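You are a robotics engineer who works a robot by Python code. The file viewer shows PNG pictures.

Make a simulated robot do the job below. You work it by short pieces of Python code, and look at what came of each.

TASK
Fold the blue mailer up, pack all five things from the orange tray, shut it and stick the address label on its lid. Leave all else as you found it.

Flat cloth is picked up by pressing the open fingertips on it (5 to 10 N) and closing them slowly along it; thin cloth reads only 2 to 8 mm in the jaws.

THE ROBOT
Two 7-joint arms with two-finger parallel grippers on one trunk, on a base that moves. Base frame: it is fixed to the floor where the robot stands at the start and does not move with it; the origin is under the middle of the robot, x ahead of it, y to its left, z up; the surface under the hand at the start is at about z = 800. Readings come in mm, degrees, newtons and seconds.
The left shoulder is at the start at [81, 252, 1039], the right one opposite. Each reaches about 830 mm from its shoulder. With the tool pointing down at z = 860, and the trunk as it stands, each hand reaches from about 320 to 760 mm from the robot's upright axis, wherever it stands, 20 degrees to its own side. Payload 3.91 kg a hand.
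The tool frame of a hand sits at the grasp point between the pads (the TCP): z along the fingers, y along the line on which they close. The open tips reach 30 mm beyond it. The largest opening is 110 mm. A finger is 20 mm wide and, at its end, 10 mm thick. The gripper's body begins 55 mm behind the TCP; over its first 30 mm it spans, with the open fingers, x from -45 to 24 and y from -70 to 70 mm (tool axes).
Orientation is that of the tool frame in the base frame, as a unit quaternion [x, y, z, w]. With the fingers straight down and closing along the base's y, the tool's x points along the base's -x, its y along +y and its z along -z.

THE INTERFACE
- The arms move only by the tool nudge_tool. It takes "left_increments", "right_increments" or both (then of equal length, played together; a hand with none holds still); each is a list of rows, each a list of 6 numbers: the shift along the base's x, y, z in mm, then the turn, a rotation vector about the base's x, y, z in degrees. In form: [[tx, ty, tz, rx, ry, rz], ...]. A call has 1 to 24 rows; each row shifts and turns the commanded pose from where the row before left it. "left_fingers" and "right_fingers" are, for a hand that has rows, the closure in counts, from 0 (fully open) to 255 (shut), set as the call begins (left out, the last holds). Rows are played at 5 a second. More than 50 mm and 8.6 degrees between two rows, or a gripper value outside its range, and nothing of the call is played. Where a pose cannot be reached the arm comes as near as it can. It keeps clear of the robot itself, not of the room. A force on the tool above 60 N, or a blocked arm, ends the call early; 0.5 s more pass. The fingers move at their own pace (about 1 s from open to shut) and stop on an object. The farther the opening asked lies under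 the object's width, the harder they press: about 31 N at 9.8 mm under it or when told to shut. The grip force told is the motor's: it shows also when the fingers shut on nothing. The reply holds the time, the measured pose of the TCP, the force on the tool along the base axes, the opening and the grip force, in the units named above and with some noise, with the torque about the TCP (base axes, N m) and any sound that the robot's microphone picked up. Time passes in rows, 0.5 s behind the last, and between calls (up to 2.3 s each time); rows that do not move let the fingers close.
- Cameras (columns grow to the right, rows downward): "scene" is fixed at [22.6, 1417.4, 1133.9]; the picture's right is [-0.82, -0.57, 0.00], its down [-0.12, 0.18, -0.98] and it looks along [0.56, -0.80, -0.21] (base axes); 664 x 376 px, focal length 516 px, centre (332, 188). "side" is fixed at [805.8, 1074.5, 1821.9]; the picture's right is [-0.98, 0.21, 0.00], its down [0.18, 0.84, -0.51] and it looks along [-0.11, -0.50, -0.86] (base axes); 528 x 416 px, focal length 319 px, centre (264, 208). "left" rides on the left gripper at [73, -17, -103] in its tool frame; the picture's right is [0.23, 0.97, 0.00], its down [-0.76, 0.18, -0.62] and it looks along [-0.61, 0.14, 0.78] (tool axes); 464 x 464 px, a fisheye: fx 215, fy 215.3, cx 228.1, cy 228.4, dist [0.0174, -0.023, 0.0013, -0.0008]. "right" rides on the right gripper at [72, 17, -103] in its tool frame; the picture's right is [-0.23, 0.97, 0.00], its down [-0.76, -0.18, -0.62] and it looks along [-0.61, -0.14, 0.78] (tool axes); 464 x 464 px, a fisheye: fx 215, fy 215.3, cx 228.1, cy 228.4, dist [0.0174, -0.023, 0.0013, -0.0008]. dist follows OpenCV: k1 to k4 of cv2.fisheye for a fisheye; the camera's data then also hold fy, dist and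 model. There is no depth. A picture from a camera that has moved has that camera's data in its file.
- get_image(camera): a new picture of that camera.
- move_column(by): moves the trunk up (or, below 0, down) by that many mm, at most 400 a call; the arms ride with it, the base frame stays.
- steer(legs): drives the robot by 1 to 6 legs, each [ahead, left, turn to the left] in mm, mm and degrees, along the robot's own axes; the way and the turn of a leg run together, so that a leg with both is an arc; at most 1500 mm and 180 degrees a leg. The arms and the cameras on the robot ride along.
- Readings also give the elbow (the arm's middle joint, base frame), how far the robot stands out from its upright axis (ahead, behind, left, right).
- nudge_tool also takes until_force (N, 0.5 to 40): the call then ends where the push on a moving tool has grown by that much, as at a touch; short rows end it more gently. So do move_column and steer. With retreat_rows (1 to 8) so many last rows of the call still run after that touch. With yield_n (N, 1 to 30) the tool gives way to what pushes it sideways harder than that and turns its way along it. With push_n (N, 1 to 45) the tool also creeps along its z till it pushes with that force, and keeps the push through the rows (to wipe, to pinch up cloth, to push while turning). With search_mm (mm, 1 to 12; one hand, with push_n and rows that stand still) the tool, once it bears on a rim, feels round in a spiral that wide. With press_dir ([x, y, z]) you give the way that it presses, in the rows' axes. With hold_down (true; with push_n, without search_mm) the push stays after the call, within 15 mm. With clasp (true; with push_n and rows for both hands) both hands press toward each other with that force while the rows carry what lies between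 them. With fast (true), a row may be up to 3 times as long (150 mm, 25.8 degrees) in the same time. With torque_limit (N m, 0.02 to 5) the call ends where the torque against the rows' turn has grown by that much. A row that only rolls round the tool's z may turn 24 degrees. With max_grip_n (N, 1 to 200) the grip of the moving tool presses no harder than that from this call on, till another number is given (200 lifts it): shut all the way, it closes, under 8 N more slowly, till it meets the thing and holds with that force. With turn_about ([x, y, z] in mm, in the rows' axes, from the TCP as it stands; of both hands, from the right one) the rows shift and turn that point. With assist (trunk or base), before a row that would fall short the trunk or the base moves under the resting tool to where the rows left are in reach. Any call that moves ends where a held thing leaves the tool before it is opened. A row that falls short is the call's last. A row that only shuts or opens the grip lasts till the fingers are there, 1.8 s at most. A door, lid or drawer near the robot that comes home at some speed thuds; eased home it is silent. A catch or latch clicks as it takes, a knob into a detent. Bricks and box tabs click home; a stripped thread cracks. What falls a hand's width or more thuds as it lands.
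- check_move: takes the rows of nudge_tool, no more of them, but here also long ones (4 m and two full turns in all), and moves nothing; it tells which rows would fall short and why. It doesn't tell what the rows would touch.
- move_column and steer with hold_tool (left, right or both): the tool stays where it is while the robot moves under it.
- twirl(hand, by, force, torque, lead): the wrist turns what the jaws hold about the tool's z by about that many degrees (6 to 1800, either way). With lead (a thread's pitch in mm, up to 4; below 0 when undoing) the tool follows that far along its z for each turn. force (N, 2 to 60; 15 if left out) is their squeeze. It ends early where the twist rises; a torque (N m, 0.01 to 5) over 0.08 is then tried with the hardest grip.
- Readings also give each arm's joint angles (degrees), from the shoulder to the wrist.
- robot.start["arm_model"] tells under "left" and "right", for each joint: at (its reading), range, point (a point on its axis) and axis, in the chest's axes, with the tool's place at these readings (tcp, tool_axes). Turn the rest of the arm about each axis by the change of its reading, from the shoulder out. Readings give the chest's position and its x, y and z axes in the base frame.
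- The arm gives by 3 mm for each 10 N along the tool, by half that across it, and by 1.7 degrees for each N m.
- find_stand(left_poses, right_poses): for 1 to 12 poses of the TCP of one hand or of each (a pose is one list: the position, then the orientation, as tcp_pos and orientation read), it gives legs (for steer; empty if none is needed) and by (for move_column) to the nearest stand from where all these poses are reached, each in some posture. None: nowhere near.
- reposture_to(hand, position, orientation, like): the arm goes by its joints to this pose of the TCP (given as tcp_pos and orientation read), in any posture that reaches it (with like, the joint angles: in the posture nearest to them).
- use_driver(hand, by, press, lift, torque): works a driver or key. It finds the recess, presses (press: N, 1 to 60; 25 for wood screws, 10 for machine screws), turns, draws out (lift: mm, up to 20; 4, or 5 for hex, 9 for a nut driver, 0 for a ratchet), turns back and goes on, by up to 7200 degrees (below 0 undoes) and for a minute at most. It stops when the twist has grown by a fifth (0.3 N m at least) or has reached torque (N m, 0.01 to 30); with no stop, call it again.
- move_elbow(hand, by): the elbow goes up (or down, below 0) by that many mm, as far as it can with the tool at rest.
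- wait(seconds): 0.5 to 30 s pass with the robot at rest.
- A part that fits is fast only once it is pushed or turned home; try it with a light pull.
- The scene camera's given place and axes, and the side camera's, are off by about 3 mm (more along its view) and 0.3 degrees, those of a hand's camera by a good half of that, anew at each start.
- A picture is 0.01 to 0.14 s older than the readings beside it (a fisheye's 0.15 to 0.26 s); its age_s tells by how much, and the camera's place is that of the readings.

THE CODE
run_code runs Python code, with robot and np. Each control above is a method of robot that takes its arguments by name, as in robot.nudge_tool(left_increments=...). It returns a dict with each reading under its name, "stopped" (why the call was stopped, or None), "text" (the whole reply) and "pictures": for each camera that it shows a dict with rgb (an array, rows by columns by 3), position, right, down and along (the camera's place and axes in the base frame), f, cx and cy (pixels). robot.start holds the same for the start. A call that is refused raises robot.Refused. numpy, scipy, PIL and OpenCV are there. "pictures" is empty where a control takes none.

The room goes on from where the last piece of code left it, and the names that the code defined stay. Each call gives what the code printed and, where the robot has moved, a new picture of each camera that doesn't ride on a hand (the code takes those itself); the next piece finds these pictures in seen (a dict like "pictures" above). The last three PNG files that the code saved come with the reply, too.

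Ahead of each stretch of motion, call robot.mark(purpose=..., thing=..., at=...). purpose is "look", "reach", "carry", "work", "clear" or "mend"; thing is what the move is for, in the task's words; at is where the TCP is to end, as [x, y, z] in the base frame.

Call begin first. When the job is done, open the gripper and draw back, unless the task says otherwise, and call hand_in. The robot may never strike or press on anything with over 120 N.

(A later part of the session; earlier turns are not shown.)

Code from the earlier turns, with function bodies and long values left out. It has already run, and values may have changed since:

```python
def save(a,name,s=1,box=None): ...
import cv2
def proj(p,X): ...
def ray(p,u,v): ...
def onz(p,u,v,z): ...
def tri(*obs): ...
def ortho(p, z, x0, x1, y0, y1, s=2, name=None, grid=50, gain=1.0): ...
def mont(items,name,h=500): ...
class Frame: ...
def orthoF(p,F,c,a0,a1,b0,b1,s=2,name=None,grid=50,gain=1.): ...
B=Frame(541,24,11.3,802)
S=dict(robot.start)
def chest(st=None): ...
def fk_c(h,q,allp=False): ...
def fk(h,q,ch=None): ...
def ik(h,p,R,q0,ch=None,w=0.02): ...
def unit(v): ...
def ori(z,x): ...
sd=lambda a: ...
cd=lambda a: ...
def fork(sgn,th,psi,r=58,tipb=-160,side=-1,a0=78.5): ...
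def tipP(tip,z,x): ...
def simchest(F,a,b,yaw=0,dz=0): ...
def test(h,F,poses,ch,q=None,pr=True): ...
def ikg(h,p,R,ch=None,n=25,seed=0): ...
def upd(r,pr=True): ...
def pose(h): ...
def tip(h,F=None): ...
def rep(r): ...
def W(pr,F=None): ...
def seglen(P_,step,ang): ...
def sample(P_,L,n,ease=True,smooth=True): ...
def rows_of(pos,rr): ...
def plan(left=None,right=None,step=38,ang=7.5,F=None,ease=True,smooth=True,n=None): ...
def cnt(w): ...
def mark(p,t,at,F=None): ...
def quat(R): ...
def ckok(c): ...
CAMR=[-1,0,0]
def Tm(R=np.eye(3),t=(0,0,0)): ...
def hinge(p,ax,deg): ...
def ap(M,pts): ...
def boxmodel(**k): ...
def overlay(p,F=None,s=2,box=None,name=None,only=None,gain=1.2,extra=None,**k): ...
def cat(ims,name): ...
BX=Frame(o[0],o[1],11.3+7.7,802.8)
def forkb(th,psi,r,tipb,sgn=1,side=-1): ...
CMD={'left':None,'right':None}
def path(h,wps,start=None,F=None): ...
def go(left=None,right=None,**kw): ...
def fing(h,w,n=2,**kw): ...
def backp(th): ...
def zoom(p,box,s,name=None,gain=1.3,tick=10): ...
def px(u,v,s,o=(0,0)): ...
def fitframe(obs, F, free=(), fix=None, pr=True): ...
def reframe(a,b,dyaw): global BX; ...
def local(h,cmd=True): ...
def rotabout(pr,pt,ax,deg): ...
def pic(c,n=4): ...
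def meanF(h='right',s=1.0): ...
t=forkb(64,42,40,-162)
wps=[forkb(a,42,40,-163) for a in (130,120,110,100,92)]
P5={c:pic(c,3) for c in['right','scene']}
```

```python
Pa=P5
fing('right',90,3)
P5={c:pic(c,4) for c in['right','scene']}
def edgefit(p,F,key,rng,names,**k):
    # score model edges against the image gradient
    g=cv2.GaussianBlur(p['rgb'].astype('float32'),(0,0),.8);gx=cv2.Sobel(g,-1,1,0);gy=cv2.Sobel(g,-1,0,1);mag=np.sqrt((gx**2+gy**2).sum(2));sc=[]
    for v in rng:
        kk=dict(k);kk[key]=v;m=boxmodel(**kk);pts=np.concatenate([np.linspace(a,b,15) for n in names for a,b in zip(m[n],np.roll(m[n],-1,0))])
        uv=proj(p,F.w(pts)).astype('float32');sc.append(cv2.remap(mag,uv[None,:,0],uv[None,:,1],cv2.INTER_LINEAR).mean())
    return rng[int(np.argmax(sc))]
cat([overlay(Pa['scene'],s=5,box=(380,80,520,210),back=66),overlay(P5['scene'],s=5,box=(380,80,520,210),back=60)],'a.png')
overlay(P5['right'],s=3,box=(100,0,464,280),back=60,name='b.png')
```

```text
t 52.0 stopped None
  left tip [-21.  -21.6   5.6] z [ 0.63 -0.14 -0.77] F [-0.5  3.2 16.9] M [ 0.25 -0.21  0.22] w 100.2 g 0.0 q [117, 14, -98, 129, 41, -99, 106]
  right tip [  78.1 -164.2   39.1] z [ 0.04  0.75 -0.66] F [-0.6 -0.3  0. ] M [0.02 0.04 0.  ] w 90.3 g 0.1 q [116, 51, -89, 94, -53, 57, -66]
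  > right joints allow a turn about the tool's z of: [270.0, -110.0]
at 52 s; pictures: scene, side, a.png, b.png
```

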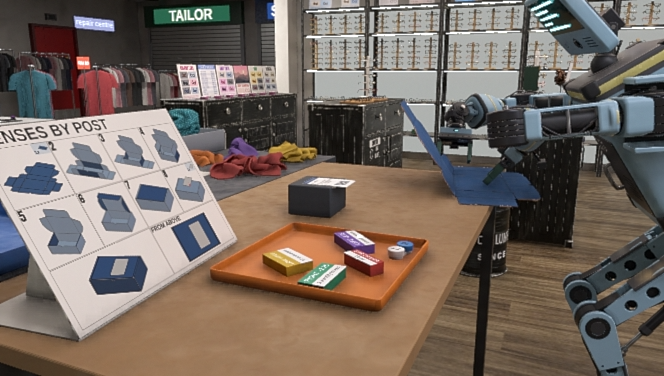

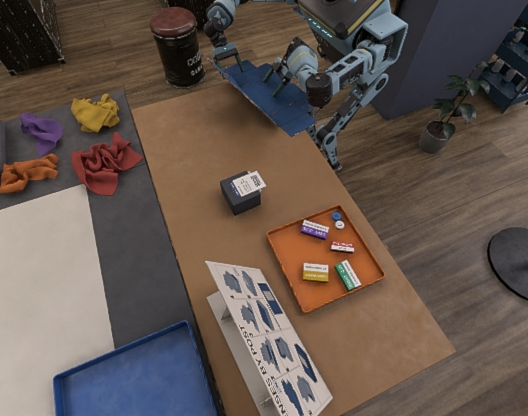

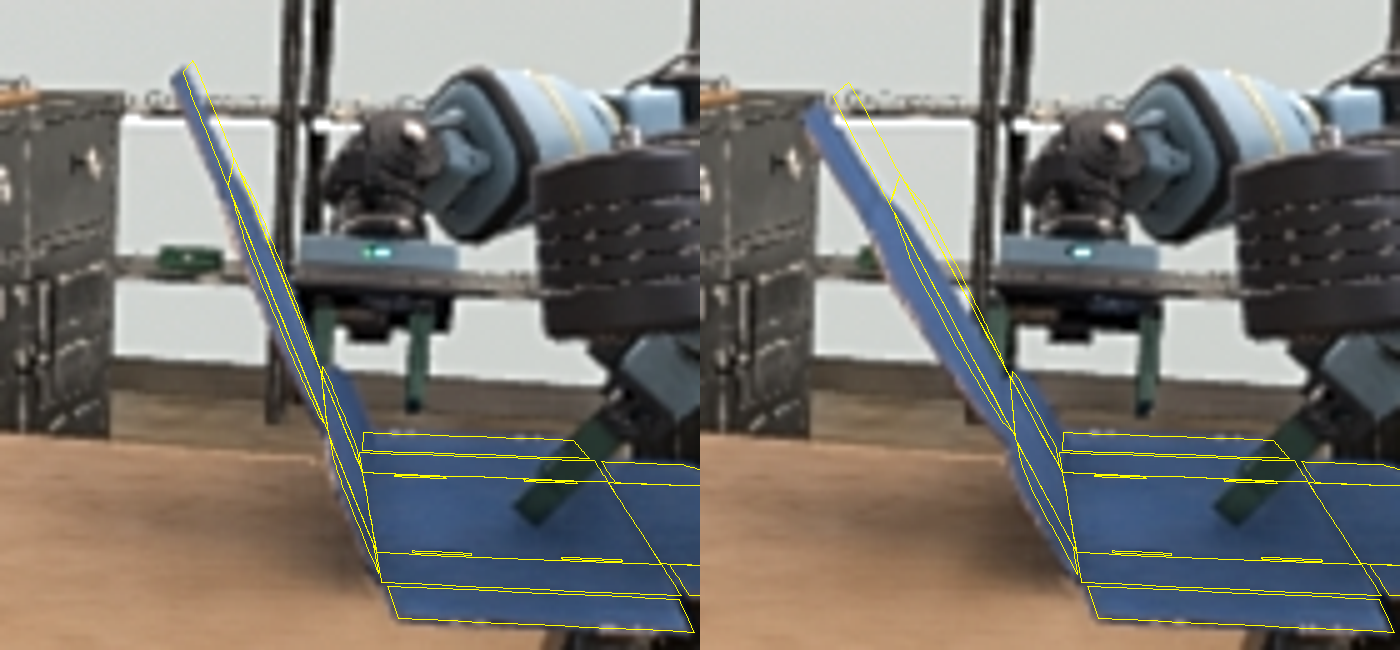

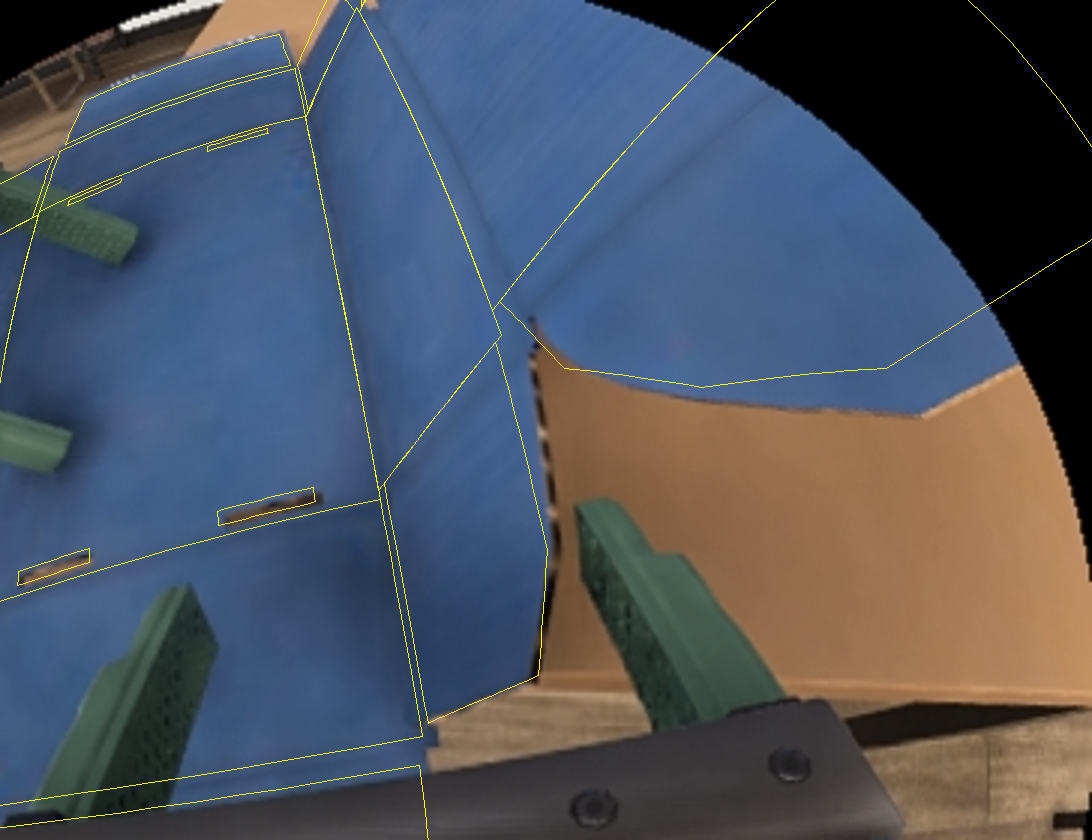

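```python
t=forkb(60,42,40,-162)
mark('work','blue mailer',t[0])
go(right=[forkb(76,42,40,-163),t],rw=40,ang=7,pr=False)
r=upd(robot.nudge_tool(right_increments=[[0]*6]*3,right_fingers=255))
DN=[0,0,-1]
wl=[tipP([-22,-10,35],[sd(35),-.1,-cd(35)],CAMR),tipP([0,140,95],[sd(15),0,-cd(15)],CAMR),tipP([30,285,105],DN,CAMR)]
mark('reach','blue mailer',wl[-1][0])
CMD['left']=None
go(left=wl,step=42)
P5={c:pic(c,3) for c in['right','scene','left']}
cat([overlay(P5['scene'],s=4,box=(380,60,560,240),back=60),overlay(P5['right'],s=1.6,back=60)],'a.png')
overlay(P5['left'],s=2,back=60,name='b.png')
```

```text
t 54.9 stopped None
  left tip [-21.  -21.6   5.6] z [ 0.63 -0.14 -0.77] F [-3.4  3.1 17.5] M [ 0.32 -0.15  0.17] w 100.2 g 0.9 q [117, 14, -98, 129, 41, -99, 106]
  right tip [ 100.6 -162.8   33.5] z [-0.33  0.74 -0.58] F [ 2.6  0.2 -0.5] M [-0.08 -0.16 -0.24] w 2.2 g 30.7 q [115, 34, -90, 62, -39, 86, -58]
  > right joints allow a turn about the tool's z of: [250.0, -120.0]
t 57.6 stopped None
  left tip [ 33.1 284.3  99.8] z [-0.01 -0.01 -1.  ] F [-0.3  0.3  0.9] M [-0.01  0.01 -0.01] w 100.2 g 0.1 q [124, 61, -76, 113, 97, -103, 58]
  right tip [  99.8 -163.5   34.7] z [-0.34  0.74 -0.58] F [-0.8  0.7  0.5] M [-0.04 -0.01 -0.02] w 2.2 g 31.2 q [116, 34, -90, 62, -39, 87, -57]
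  > left joints allow a turn about the tool's z of: [230.0, -110.0]
at 58 s; pictures: scene, side, a.png, b.png
```

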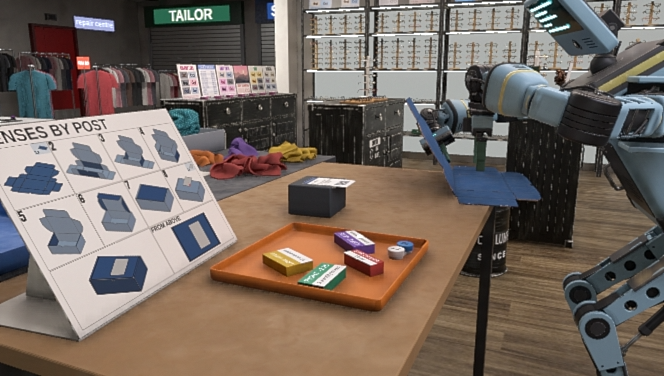

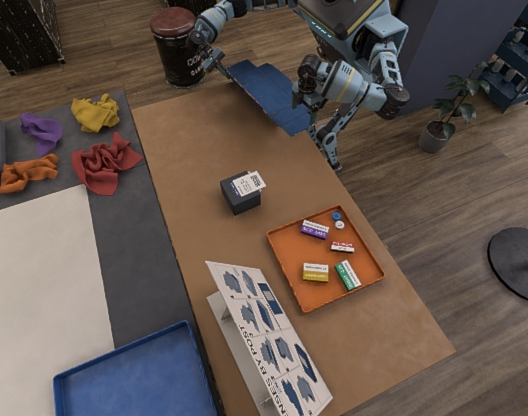

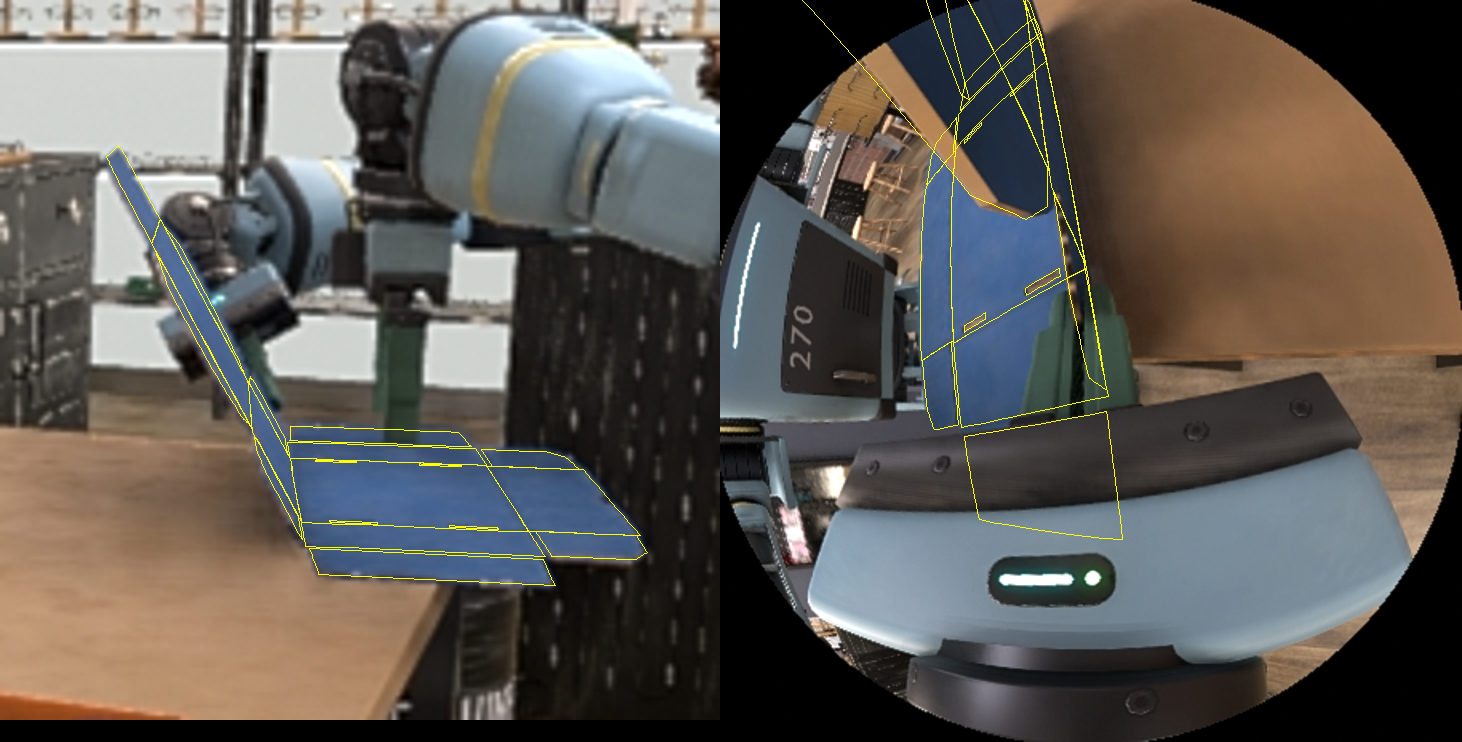

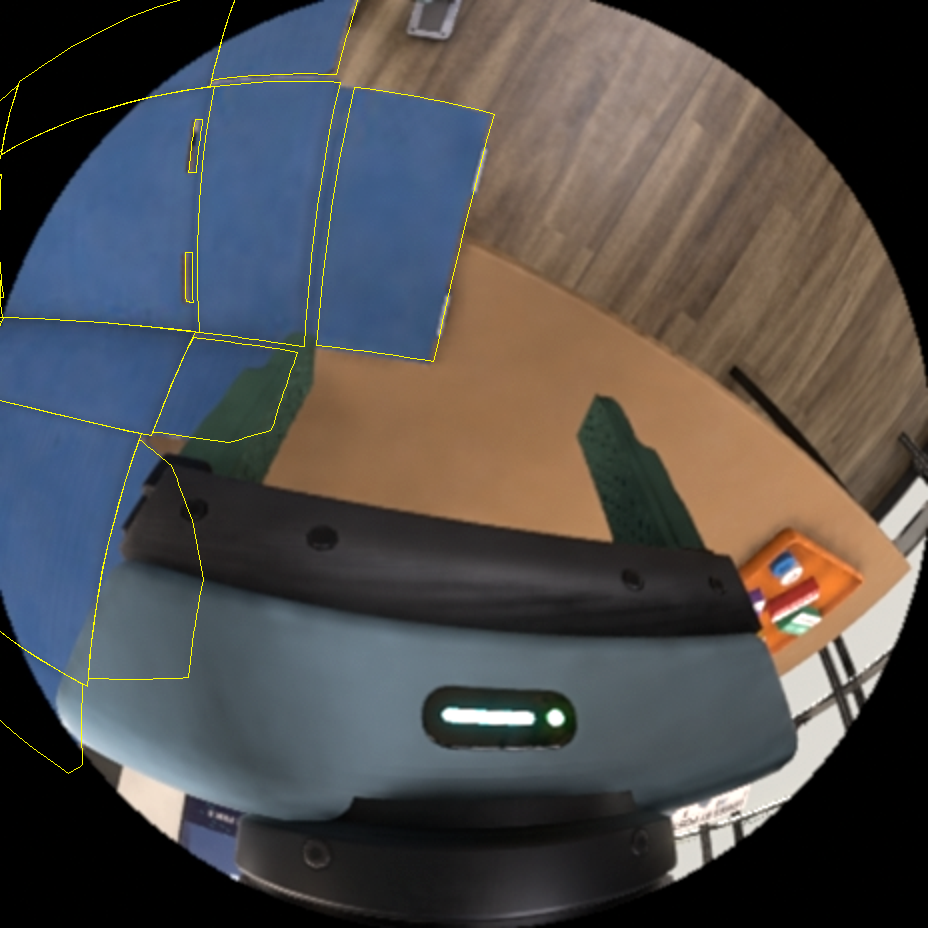

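```python
wps=[forkb(a,42,40,-163) for a in list(range(66,138,6))+[138]]
mark('work','blue mailer',wps[-1][0])
go(right=wps,ang=7,still=2)
P5={c:pic(c,3) for c in['right','scene','left']}
cat([overlay(P5['scene'],s=4,box=(400,60,580,240),back=138),overlay(P5['right'],s=1.6,back=138)],'a.png')
overlay(P5['left'],s=2,back=138,name='b.png')
```

```text
t 61.0 stopped None
  left tip [ 33.6 284.4  99.4] z [-0.01 -0.01 -1.  ] F [-0.1  0.3  0. ] M [-0.01 -0.02 -0.01] w 100.2 g 0.0 q [124, 61, -76, 113, 96, -102, 57]
  right tip [  48.2 -163.9   26.1] z [ 0.49  0.75 -0.45] F [ 0.8 -1.6  3.3] M [-0.03  0.4   0.03] w 2.2 g 30.3 q [104, 67, -89, 121, -89, 17, -73]
  > right joints allow a turn about the tool's z of: [240.0, -100.0]
at 61 s; pictures: scene, side, a.png, b.png
```

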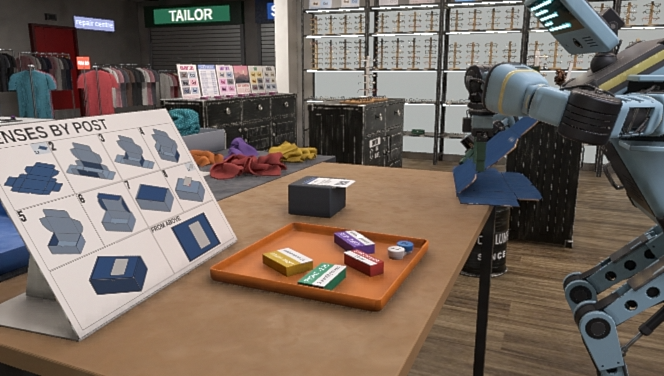

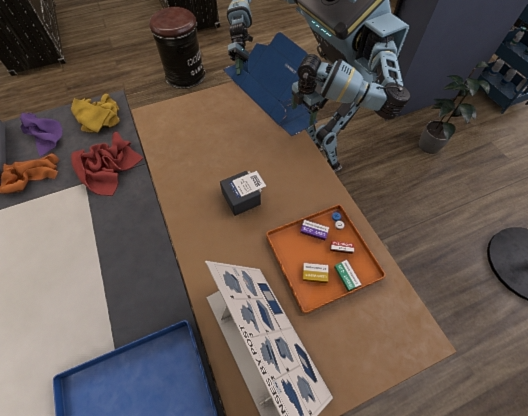

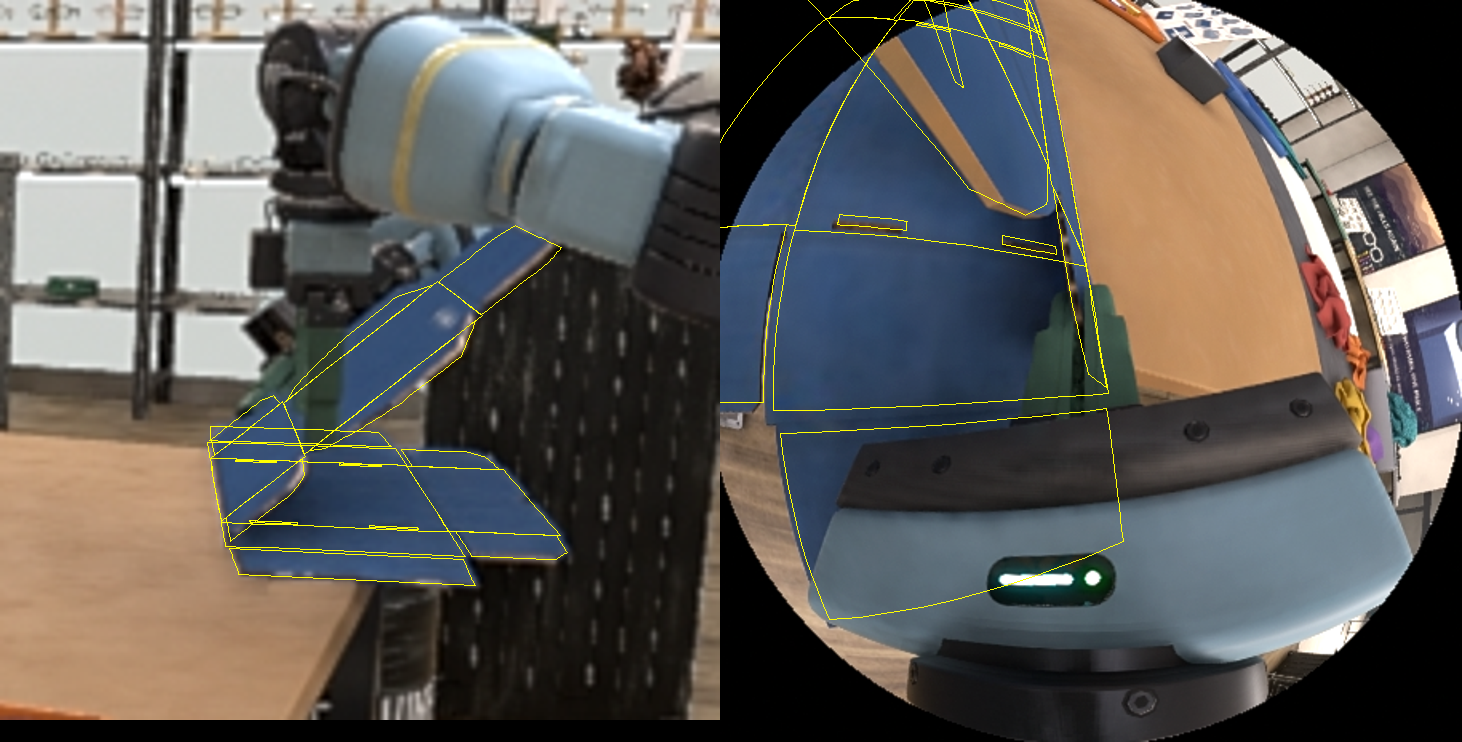

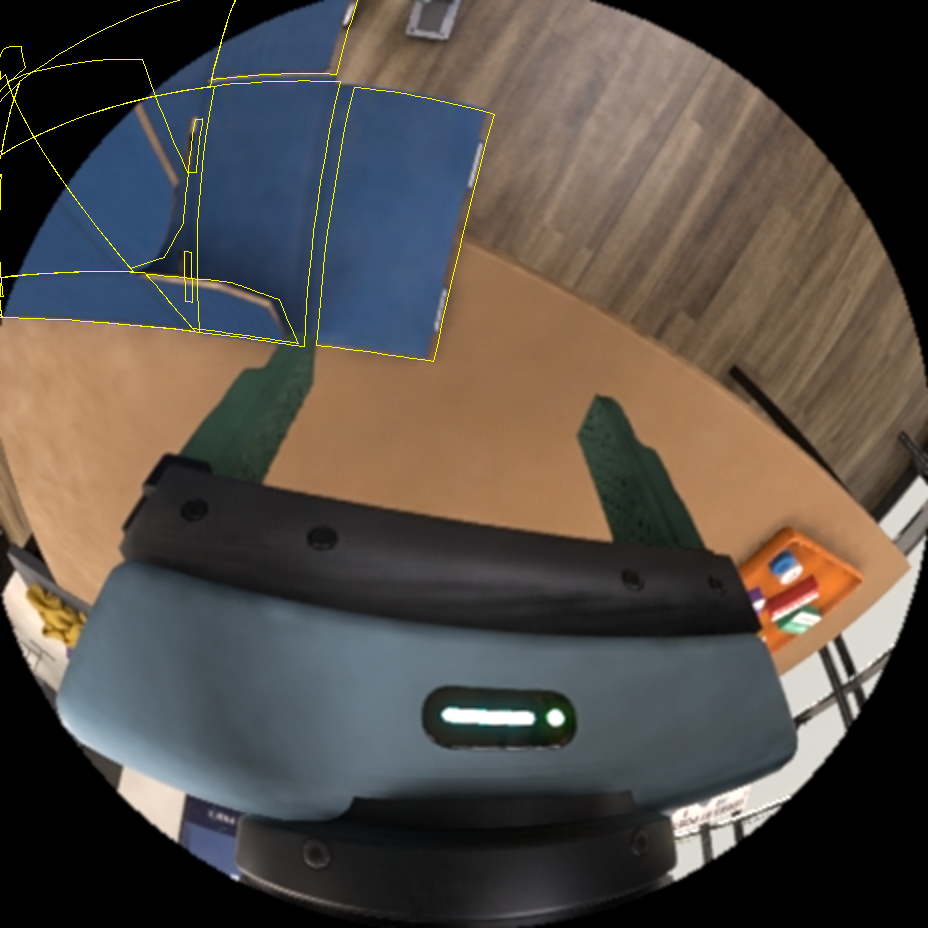

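```python
def crease(h='right',pt=(78.5,0,-1)):
    F_=BX.R.T@np.array(S[h+'_contact_force']);M_=BX.R.T@np.array(S[h+'_moment']);r=(BX.l(pose(h)[0])-np.array(pt))/1000
    return M_+np.cross(r,F_)
for i in range(3):
    meanF('right',2.0);print(crease().round(3),S['clock'])
```

```text
right F [ 1.65 -0.72  3.7 ] M [-0.014  0.344  0.02 ]
[-0.674  0.577  0.36 ] 63.0
right F [1.75 0.   3.1 ] M [-0.055  0.351  0.06 ]
[-0.632  0.561  0.385] 65.0
right F [ 1.65 -0.72  2.8 ] M [-0.048  0.392  0.02 ]
[-0.54   0.584  0.36 ] 67.0
at 67 s; pictures: scene, side
```

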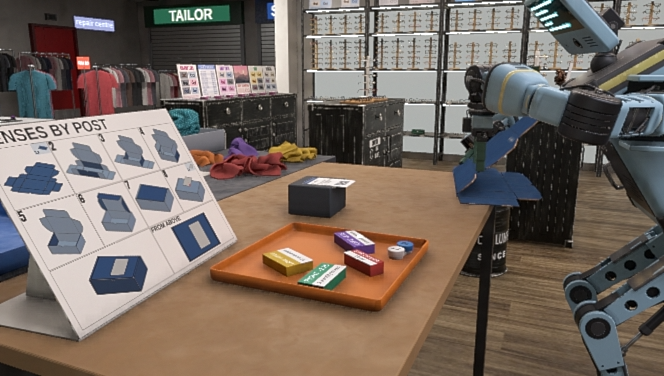

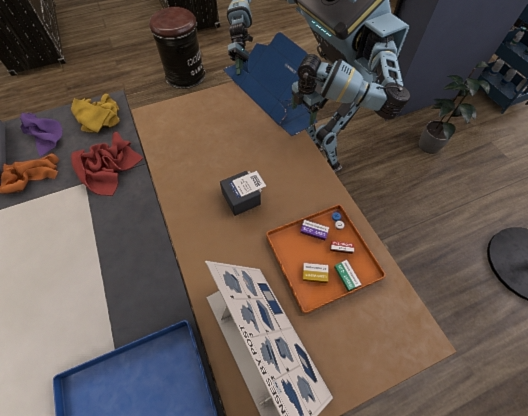

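```python
wl=[tipP([36,150,88],DN,CAMR),tipP([36,45,70],DN,CAMR),tipP([36,35,58],DN,CAMR)]
mark('reach','blue mailer',wl[-1][0])
go(left=wl,step=35,pr=False)
go(left=[tipP([36,35,38],DN,CAMR)],step=2,ease=False,until_force=4)
P5={c:pic(c,3) for c in['right','scene','left']}
cat([overlay(P5['scene'],s=4,box=(400,60,580,240),back=138),overlay(P5['right'],s=1.6,back=138)],'a.png')
```

```text
t 70.7 stopped stopped in row 5 (left hand): the force on the tool changed by as much as was asked; the commanded pose now lies on the row's line, as far along as the tool got
  left tip [37.8 35.3 47.5] z [-0.01 -0.01 -1.  ] F [0.2 0.7 0.1] M [0.03 0.01 0.05] w 100.2 g 0.0 q [121, 22, -82, 100, 89, -97, 82]
  right tip [  48.4 -161.9   27.4] z [ 0.48  0.75 -0.46] F [ 1.  -1.   2.5] M [-0.03  0.28  0.07] w 2.2 g 31.5 q [107, 67, -92, 121, -88, 17, -73]
  > left joints allow a turn about the tool's z of: [250.0, -90.0]
  > stopped in row 5 (left hand): the force on the tool changed by as much as was asked; the commanded pose now lies on the row's line, as far along as the tool got
at 71 s; pictures: scene, side, a.png
```

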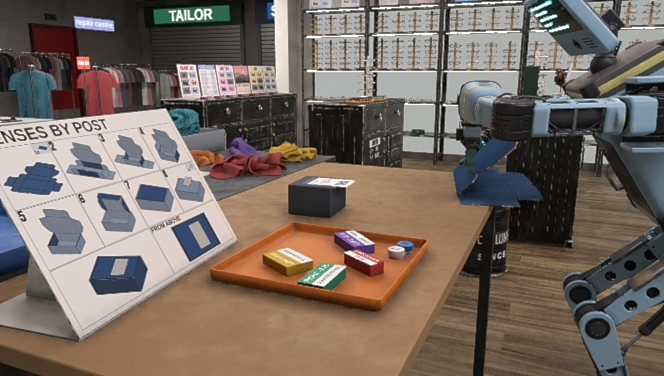

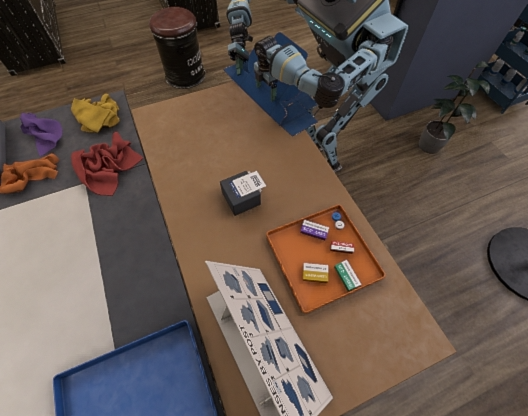

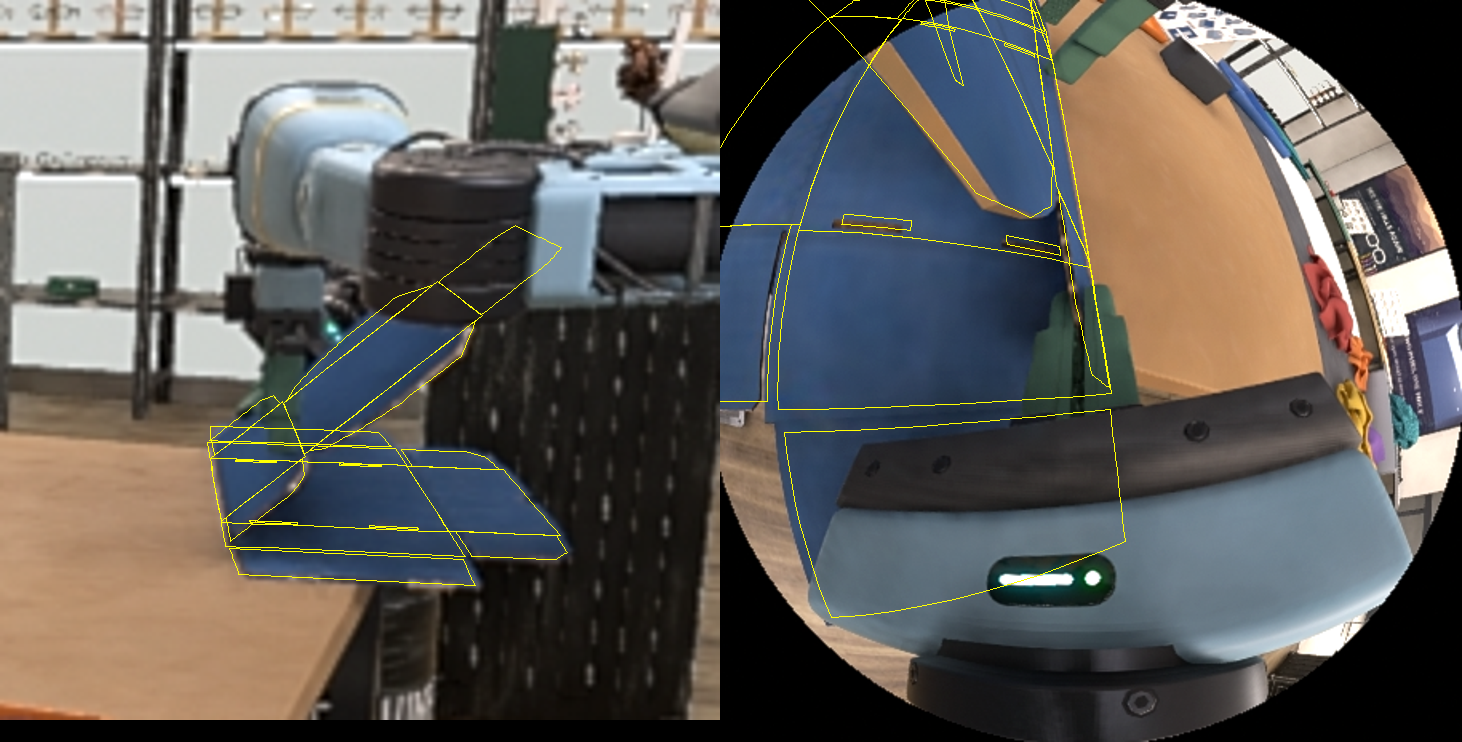

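```python
l=local('right');off=(l[0]-48*l[1][:,2],l[1])
mark('clear','blue mailer',off[0])
fing('right',12,1)
go(right=[off],step=14,rw=16)
rad=lambda th,r=64:[78.5+r*cd(th)+7,35,r*sd(th)+4]
wl=[tipP(rad(a),DN,CAMR) for a in(142,146,150,155,160)]
mark('work','blue mailer',wl[-1][0])
go(left=wl,step=2.5,ease=False,until_force=14)
P5={c:pic(c,3) for c in['right','scene','left']}
cat([overlay(P5['scene'],s=4,box=(400,60,580,240),back=150),overlay(P5['right'],s=1.6,back=150)],'a.png')
```

```text
t 72.1 stopped None
  left tip [36.9 35.1 47.2] z [-0.01 -0.01 -1.  ] F [ 0.8 -0.1  1.7] M [ 0.   -0.02 -0.04] w 100.1 g 0.0 q [121, 22, -82, 100, 89, -97, 82]
  right tip [  47.5 -162.9   26.6] z [ 0.48  0.75 -0.45] F [ 0.4 -0.1  0.6] M [0.03 0.02 0.01] w 12.5 g 0.0 q [107, 67, -92, 122, -89, 17, -73]
  > right joints allow a turn about the tool's z of: [240.0, -100.0]
t 73.6 stopped None
  left tip [36.8 35.1 47.2] z [-0.01 -0.01 -1.  ] F [ 1.  -0.3  3.6] M [ 0.01  0.04 -0.01] w 100.2 g 0.0 q [121, 22, -82, 100, 89, -97, 82]
  right tip [  23.1 -196.8   49. ] z [ 0.49  0.75 -0.45] F [ 0.4  0.2 -0.4] M [ 0.03  0.01 -0.02] w 16.2 g 0.1 q [106, 75, -88, 126, -76, 20, -86]
  > right joints allow a turn about the tool's z of: [340.0, -90.0]
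t 75.4 stopped stopped in row 7 (left hand): the force on the tool changed by as much as was asked; the commanded pose now lies on the row's line, as far along as the tool got
  left tip [34.9 34.  43.5] z [ 0. -0. -1.] F [ 1.7 -0.4  3.7] M [-0.07 -0.02 -0.04] w 100.1 g 0.1 q [120, 22, -82, 101, 88, -97, 83]
  right tip [  23.3 -196.7   49. ] z [ 0.49  0.75 -0.45] F [-0.9 -0.5 -0.3] M [ 0.01 -0.04 -0.03] w 16.2 g 0.2 q [106, 75, -88, 126, -76, 20, -86]
  > left joints allow a turn about the tool's z of: [250.0, -90.0]
  > stopped in row 7 (left hand): the force on the tool changed by as much as was asked; the commanded pose now lies on the row's line, as far along as the tool got
at 75 s; pictures: scene, side, a.png
```

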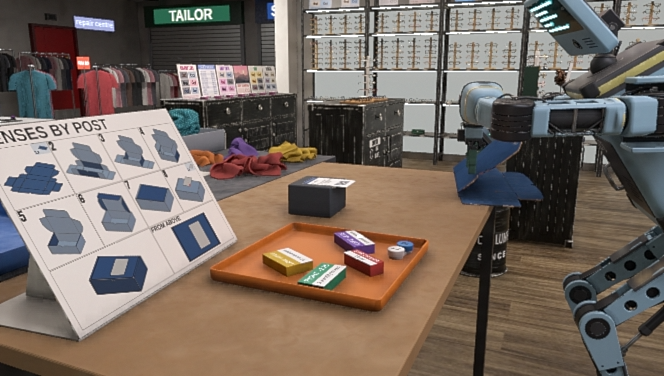

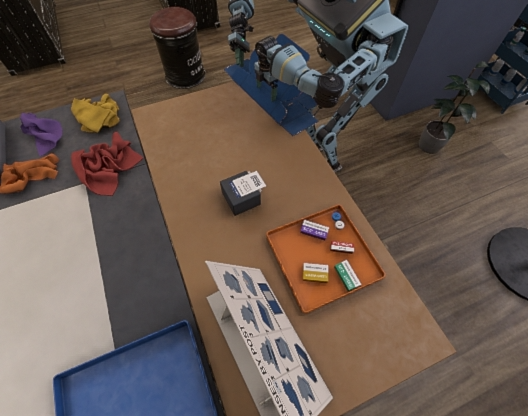

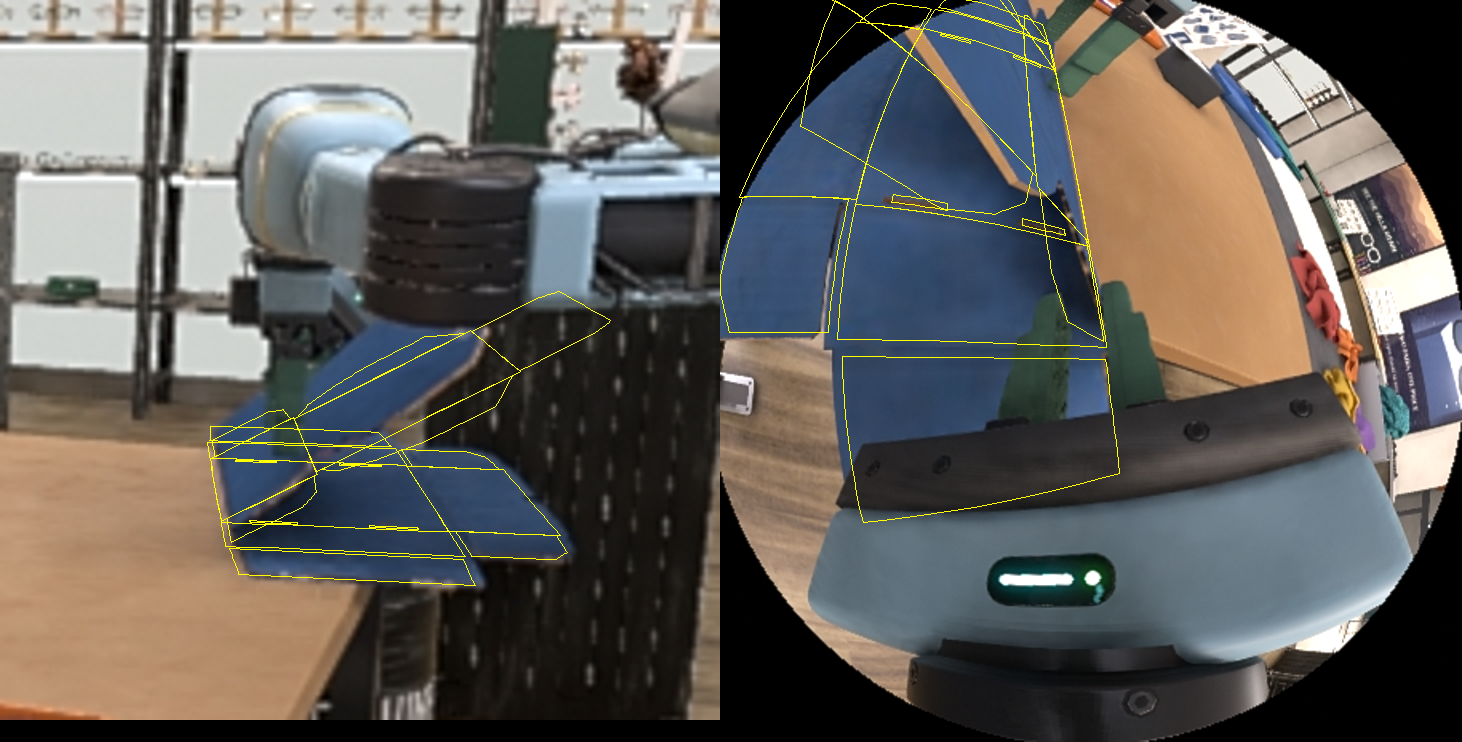

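```python
SL={'slot0':(41.5,116.3),'slot1':(41.5,-116.3),'slot2':(-41.5,116.3),'slot3':(-41.5,-116.3)}
def findslot(p,n,F=None,wa=32,wb=12,show=None):
    F=F or BX;a,b=SL[n];I=np.array(orthoF(p,F,0,a-wa,a+wa,b-wb,b+wb,4,grid=0)).astype(float)
    sc=(I[...,0]-I[...,2])/(I.sum(2)+20);sc=np.clip(sc-np.median(sc),0,None)
    ker=np.ones((33*4,5*4));c=cv2.filter2D(sc,-1,ker/ker.sum(),borderType=cv2.BORDER_CONSTANT);i,j=np.unravel_index(c.argmax(),c.shape)
    return np.array([a+wa-i/4,b+wb-j/4]),c.max()
def refit(pairs,apply=True,**kw):
    src=[];dst=[]
    for p,n in pairs:
        q,s=findslot(p,n,**kw);print(n,(q-SL[n]).round(1),round(s,3));src.append(SL[n]);dst.append(q)
    src=np.array(src);dst=np.array(dst);ms,md=src.mean(0),dst.mean(0);a,b=src-ms,dst-md
    th=np.arctan2((a[:,0]*b[:,1]-a[:,1]*b[:,0]).sum(),(a*b).sum());R=np.array([[np.cos(th),-np.sin(th)],[np.sin(th),np.cos(th)]]);t=md-R@ms
    print('shift',t.round(1),'dyaw',np.degrees(th).round(2))
    if apply: reframe(t[0],t[1],np.degrees(th))
P5['side']=pic('side',4)
orthoF(P5['right'],BX,0,-180,120,-290,100,2,'a.png',gain=1.6)
overlay(P5['left'],s=2,back=138,name='b.png')
overlay(P5['side'],s=6,box=(200,10,340,150),back=138,name='c.png')
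```

```text
at 75 s; pictures: a.png, b.png, c.png
```

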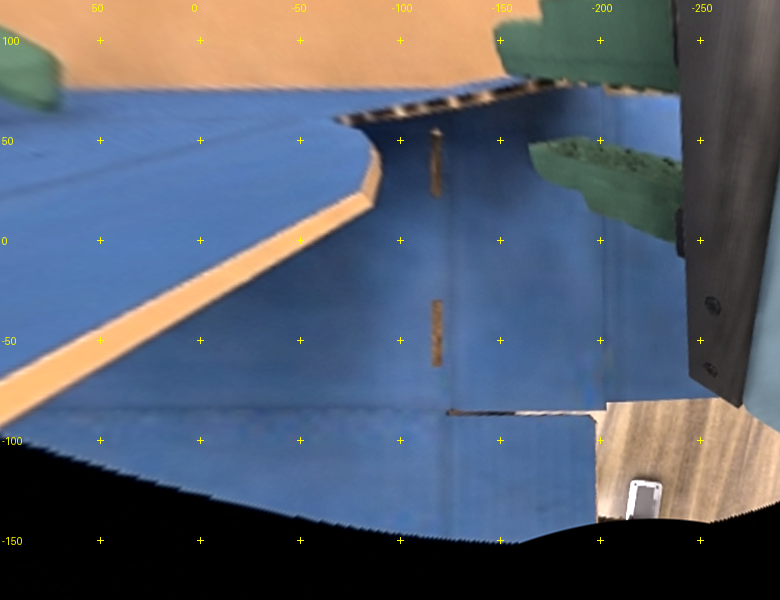

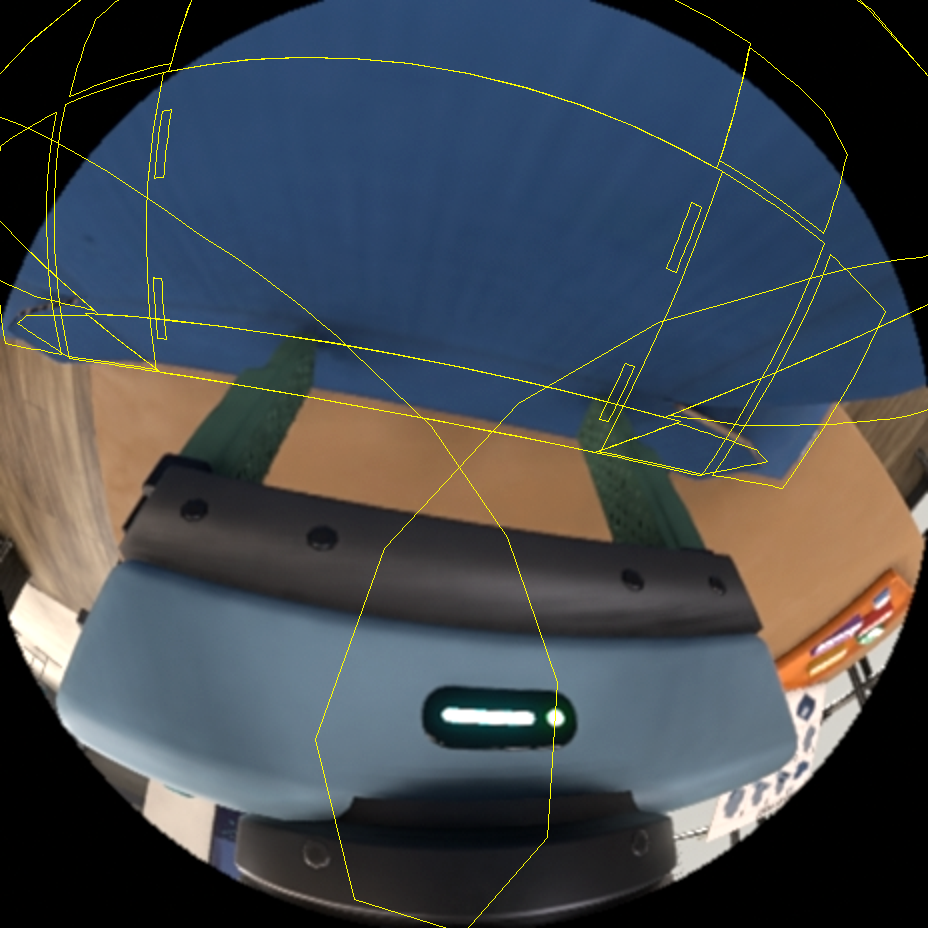

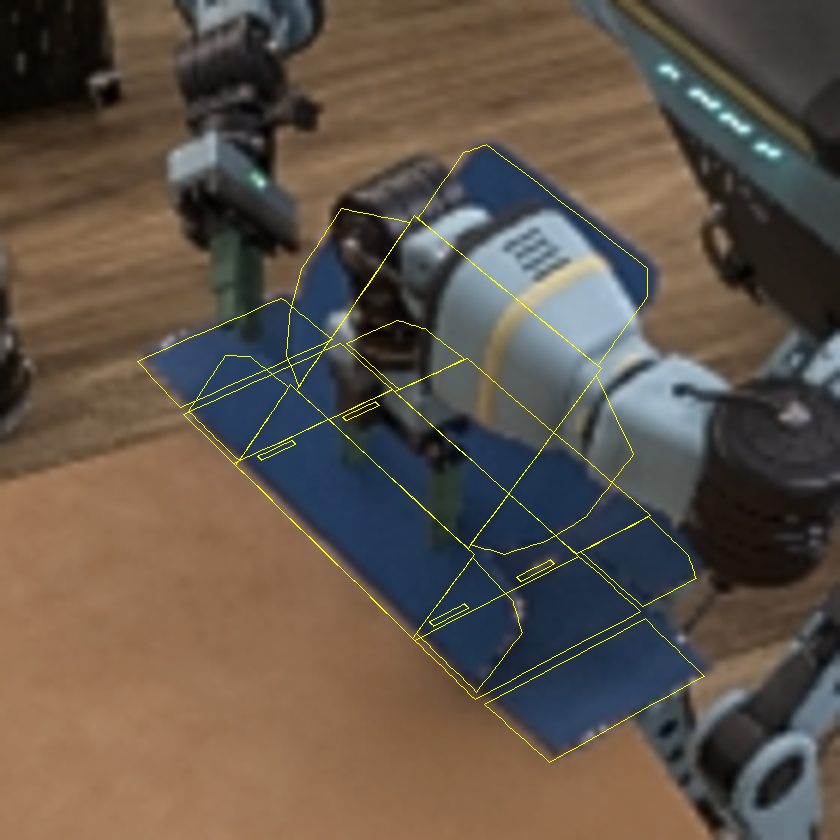

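```python
reframe(-3.8,-1.8,0)
t=forkb(136,42,41,-164);mark('reach','blue mailer',t[0])
go(right=[t],step=12,rw=20,pr=False)
fing('right',0,2)
wl=[tipP([38,45,72],DN,CAMR),tipP([36,160,92],DN,CAMR),tipP([30,280,100],DN,CAMR)]
mark('clear','blue mailer',wl[-1][0]);CMD['left']=None
go(left=wl,step=42)
wps=[forkb(a,42,41,-164) for a in (128,120,110,100,90,80,70,60)]
mark('work','blue mailer',wps[-1][0])
go(right=wps,ang=8)
P5={c:pic(c,3) for c in['right','scene','left']}
cat([overlay(P5['left'],s=1.6,back=60),overlay(P5['right'],s=1.6,back=60)],'a.png')
refit([(P5['right'],'slot1'),(P5['right'],'slot3'),(P5['left'],'slot0'),(P5['left'],'slot2')],apply=False)
```

```text
t 77.5 stopped None
  left tip [38.8 35.5 47.8] z [ 0.  0. -1.] F [4.5 0.4 8.8] M [ 0.01 -0.03  0.02] w 99.6 g 0.0 q [120, 22, -82, 101, 88, -98, 83]
  right tip [  46.9 -160.8   29.8] z [ 0.46  0.75 -0.47] F [-1.4 -1.4 -1.1] M [-0.09 -0.16  0.24] w 2.1 g 30.2 q [106, 67, -90, 122, -86, 19, -74]
  > right joints allow a turn about the tool's z of: [360.0, -100.0]
t 79.6 stopped None
  left tip [ 29.4 279.6  95.2] z [-0.01 -0.   -1.  ] F [-0.1 -0.5 -0.1] M [ 0.03  0.03 -0.02] w 100.0 g 0.0 q [120, 60, -73, 115, 95, -104, 60]
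  right tip [  47.5 -160.6   30.1] z [ 0.47  0.75 -0.47] F [-0.8  0.8  0.9] M [-0.01  0.18  0.  ] w 2.1 g 30.9 q [106, 67, -90, 122, -86, 19, -74]
  > left joints allow a turn about the tool's z of: [230.0, -110.0]
t 82.3 stopped None
  left tip [ 29.2 279.2  94.8] z [-0.01 -0.   -1.  ] F [ 0.  -0.7  0.9] M [ 0.    0.   -0.01] w 100.0 g 0.1 q [120, 60, -73, 115, 95, -104, 60]
  right tip [  97.8 -162.    37. ] z [-0.35  0.75 -0.57] F [ 0.2 -0.1  0.6] M [ 0.05 -0.06 -0.11] w 2.0 g 31.5 q [115, 35, -88, 63, -39, 87, -57]
  > right joints allow a turn about the tool's z of: [250.0, -120.0]
slot1 [-5.5 -1.2] 0.23
slot3 [-8.5  0.2] 0.227
slot0 [-5.5 -4.7] 0.233
slot2 [-6.5 -4.7] 0.178
shift [-6.5 -2.6] dyaw -0.28
at 82 s; pictures: scene, side, a.png
```

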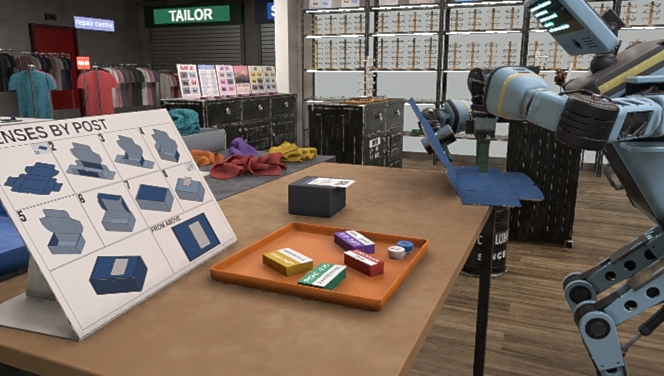

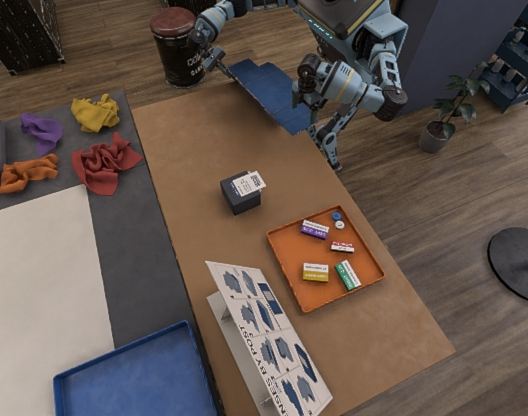

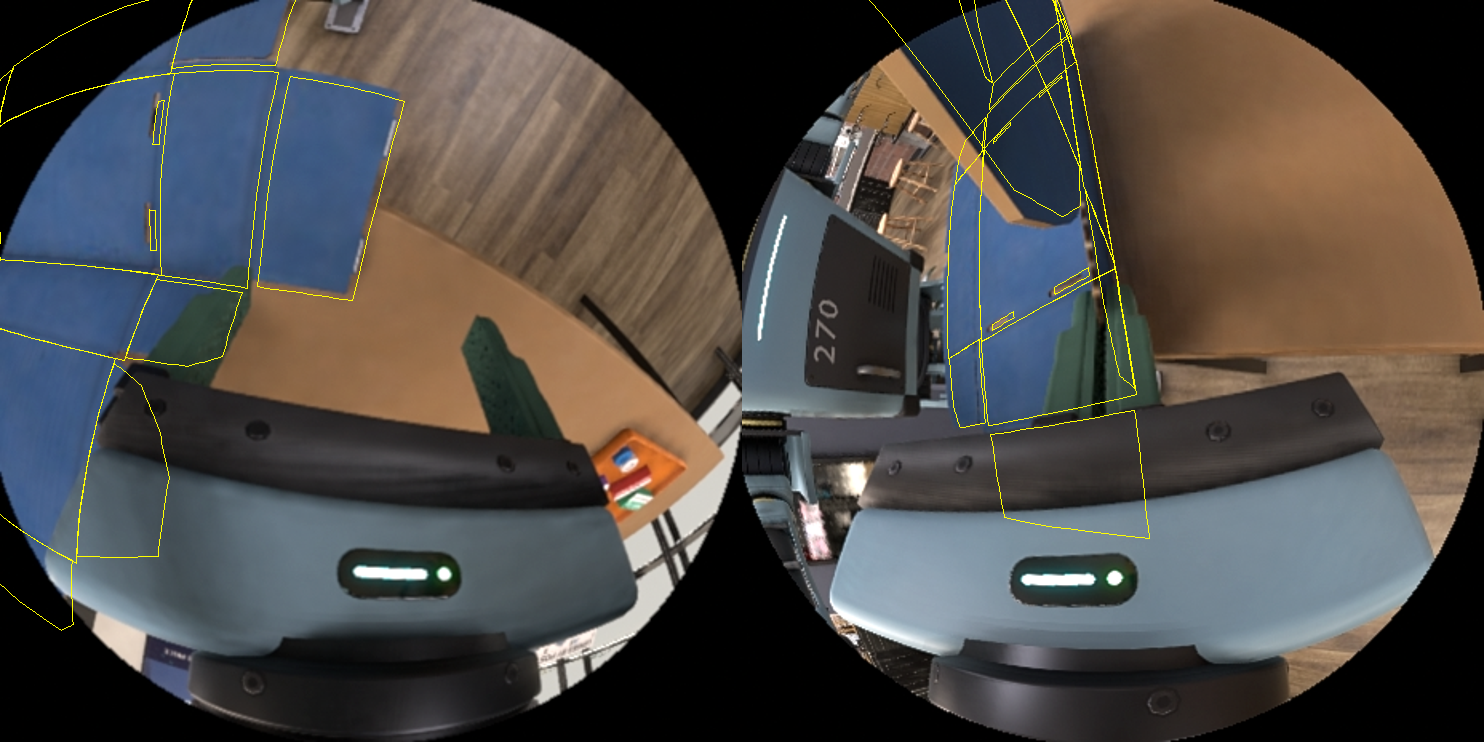

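```python
reframe(-6.3,-2.8,-0.2)
print([BX.l(B.w([-104,b,0])).round(0) for b in(-305,-200,-100,0,50)],BX.l(B.w([100,-305,0])))
wl=[tipP([15,170,75],DN,CAMR),tipP([22,55,35],DN,CAMR),tipP([22,42,9],DN,CAMR)]
mark('reach','blue mailer',tipP([22,42,0],DN,CAMR)[0])
go(left=wl,step=38,pr=False)
def hold(h,n=18,d=(0,0,-1),rows=4,pr=True):
    r=upd(robot.nudge_tool(**{h+'_increments':[[0]*6]*rows},push_n=n,press_dir=[float(x) for x in BX.d(d)],hold_down=True),pr=pr);CMD[h]=None;return r
hold('left',18)
mark('clear','blue mailer',local('right')[0])
fing('right',16,1)
P5={c:pic(c,3) for c in['right','left']}
cat([overlay(P5['left'],s=1.6,back=58),overlay(P5['right'],s=1.6,back=58)],'a.png')
refit([(P5['right'],'slot1'),(P5['right'],'slot3'),(P5['left'],'slot0'),(P5['left'],'slot2'),(P5['left'],'slot3')],apply=False)
```

```text
[array([ -85., -136.,   -1.]), array([-63., -33.,  -1.]), array([-43.,  65.,  -1.]), array([-22., 163.,  -1.]), array([-12., 212.,  -1.])] [ 114.22518061 -178.05511949   -0.8       ]
t 85.3 stopped None
  left tip [19.5 44.1 -0.1] z [-0.  0. -1.] F [-1.9  3.9 21. ] M [0.16 0.06 0.02] w 99.8 g 0.0 q [114, 23, -84, 106, 83, -95, 86]
  right tip [ 104.7 -158.9   36.8] z [-0.34  0.75 -0.57] F [ 2.2 -1.2 -1.9] M [-0.03 -0.13 -0.14] w 2.0 g 31.2 q [116, 35, -90, 63, -38, 86, -58]
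  > left joints allow a turn about the tool's z of: [250.0, -90.0]
t 86.7 stopped None
  left tip [19.5 44.1  0. ] z [-0.  0. -1.] F [-1.6  1.6 18.3] M [0.12 0.02 0.01] w 99.8 g 0.1 q [114, 23, -84, 106, 83, -95, 86]
  right tip [ 104.8 -160.4   36.1] z [-0.34  0.75 -0.57] F [0.3 0.3 0. ] M [0.02 0.   0.01] w 16.1 g 0.0 q [116, 35, -90, 63, -38, 86, -58]
  > right joints allow a turn about the tool's z of: [250.0, -120.0]
slot1 [6.  0.5] 0.243
slot3 [5.5 0.8] 0.224
slot0 [ 0.8 -0.7] 0.033
slot2 [ 1.5 -0.2] 0.253
slot3 [-15.5  -1.8] 0.159
shift [-0.1 -0.4] dyaw -0.51
at 87 s; pictures: scene, side, a.png
```

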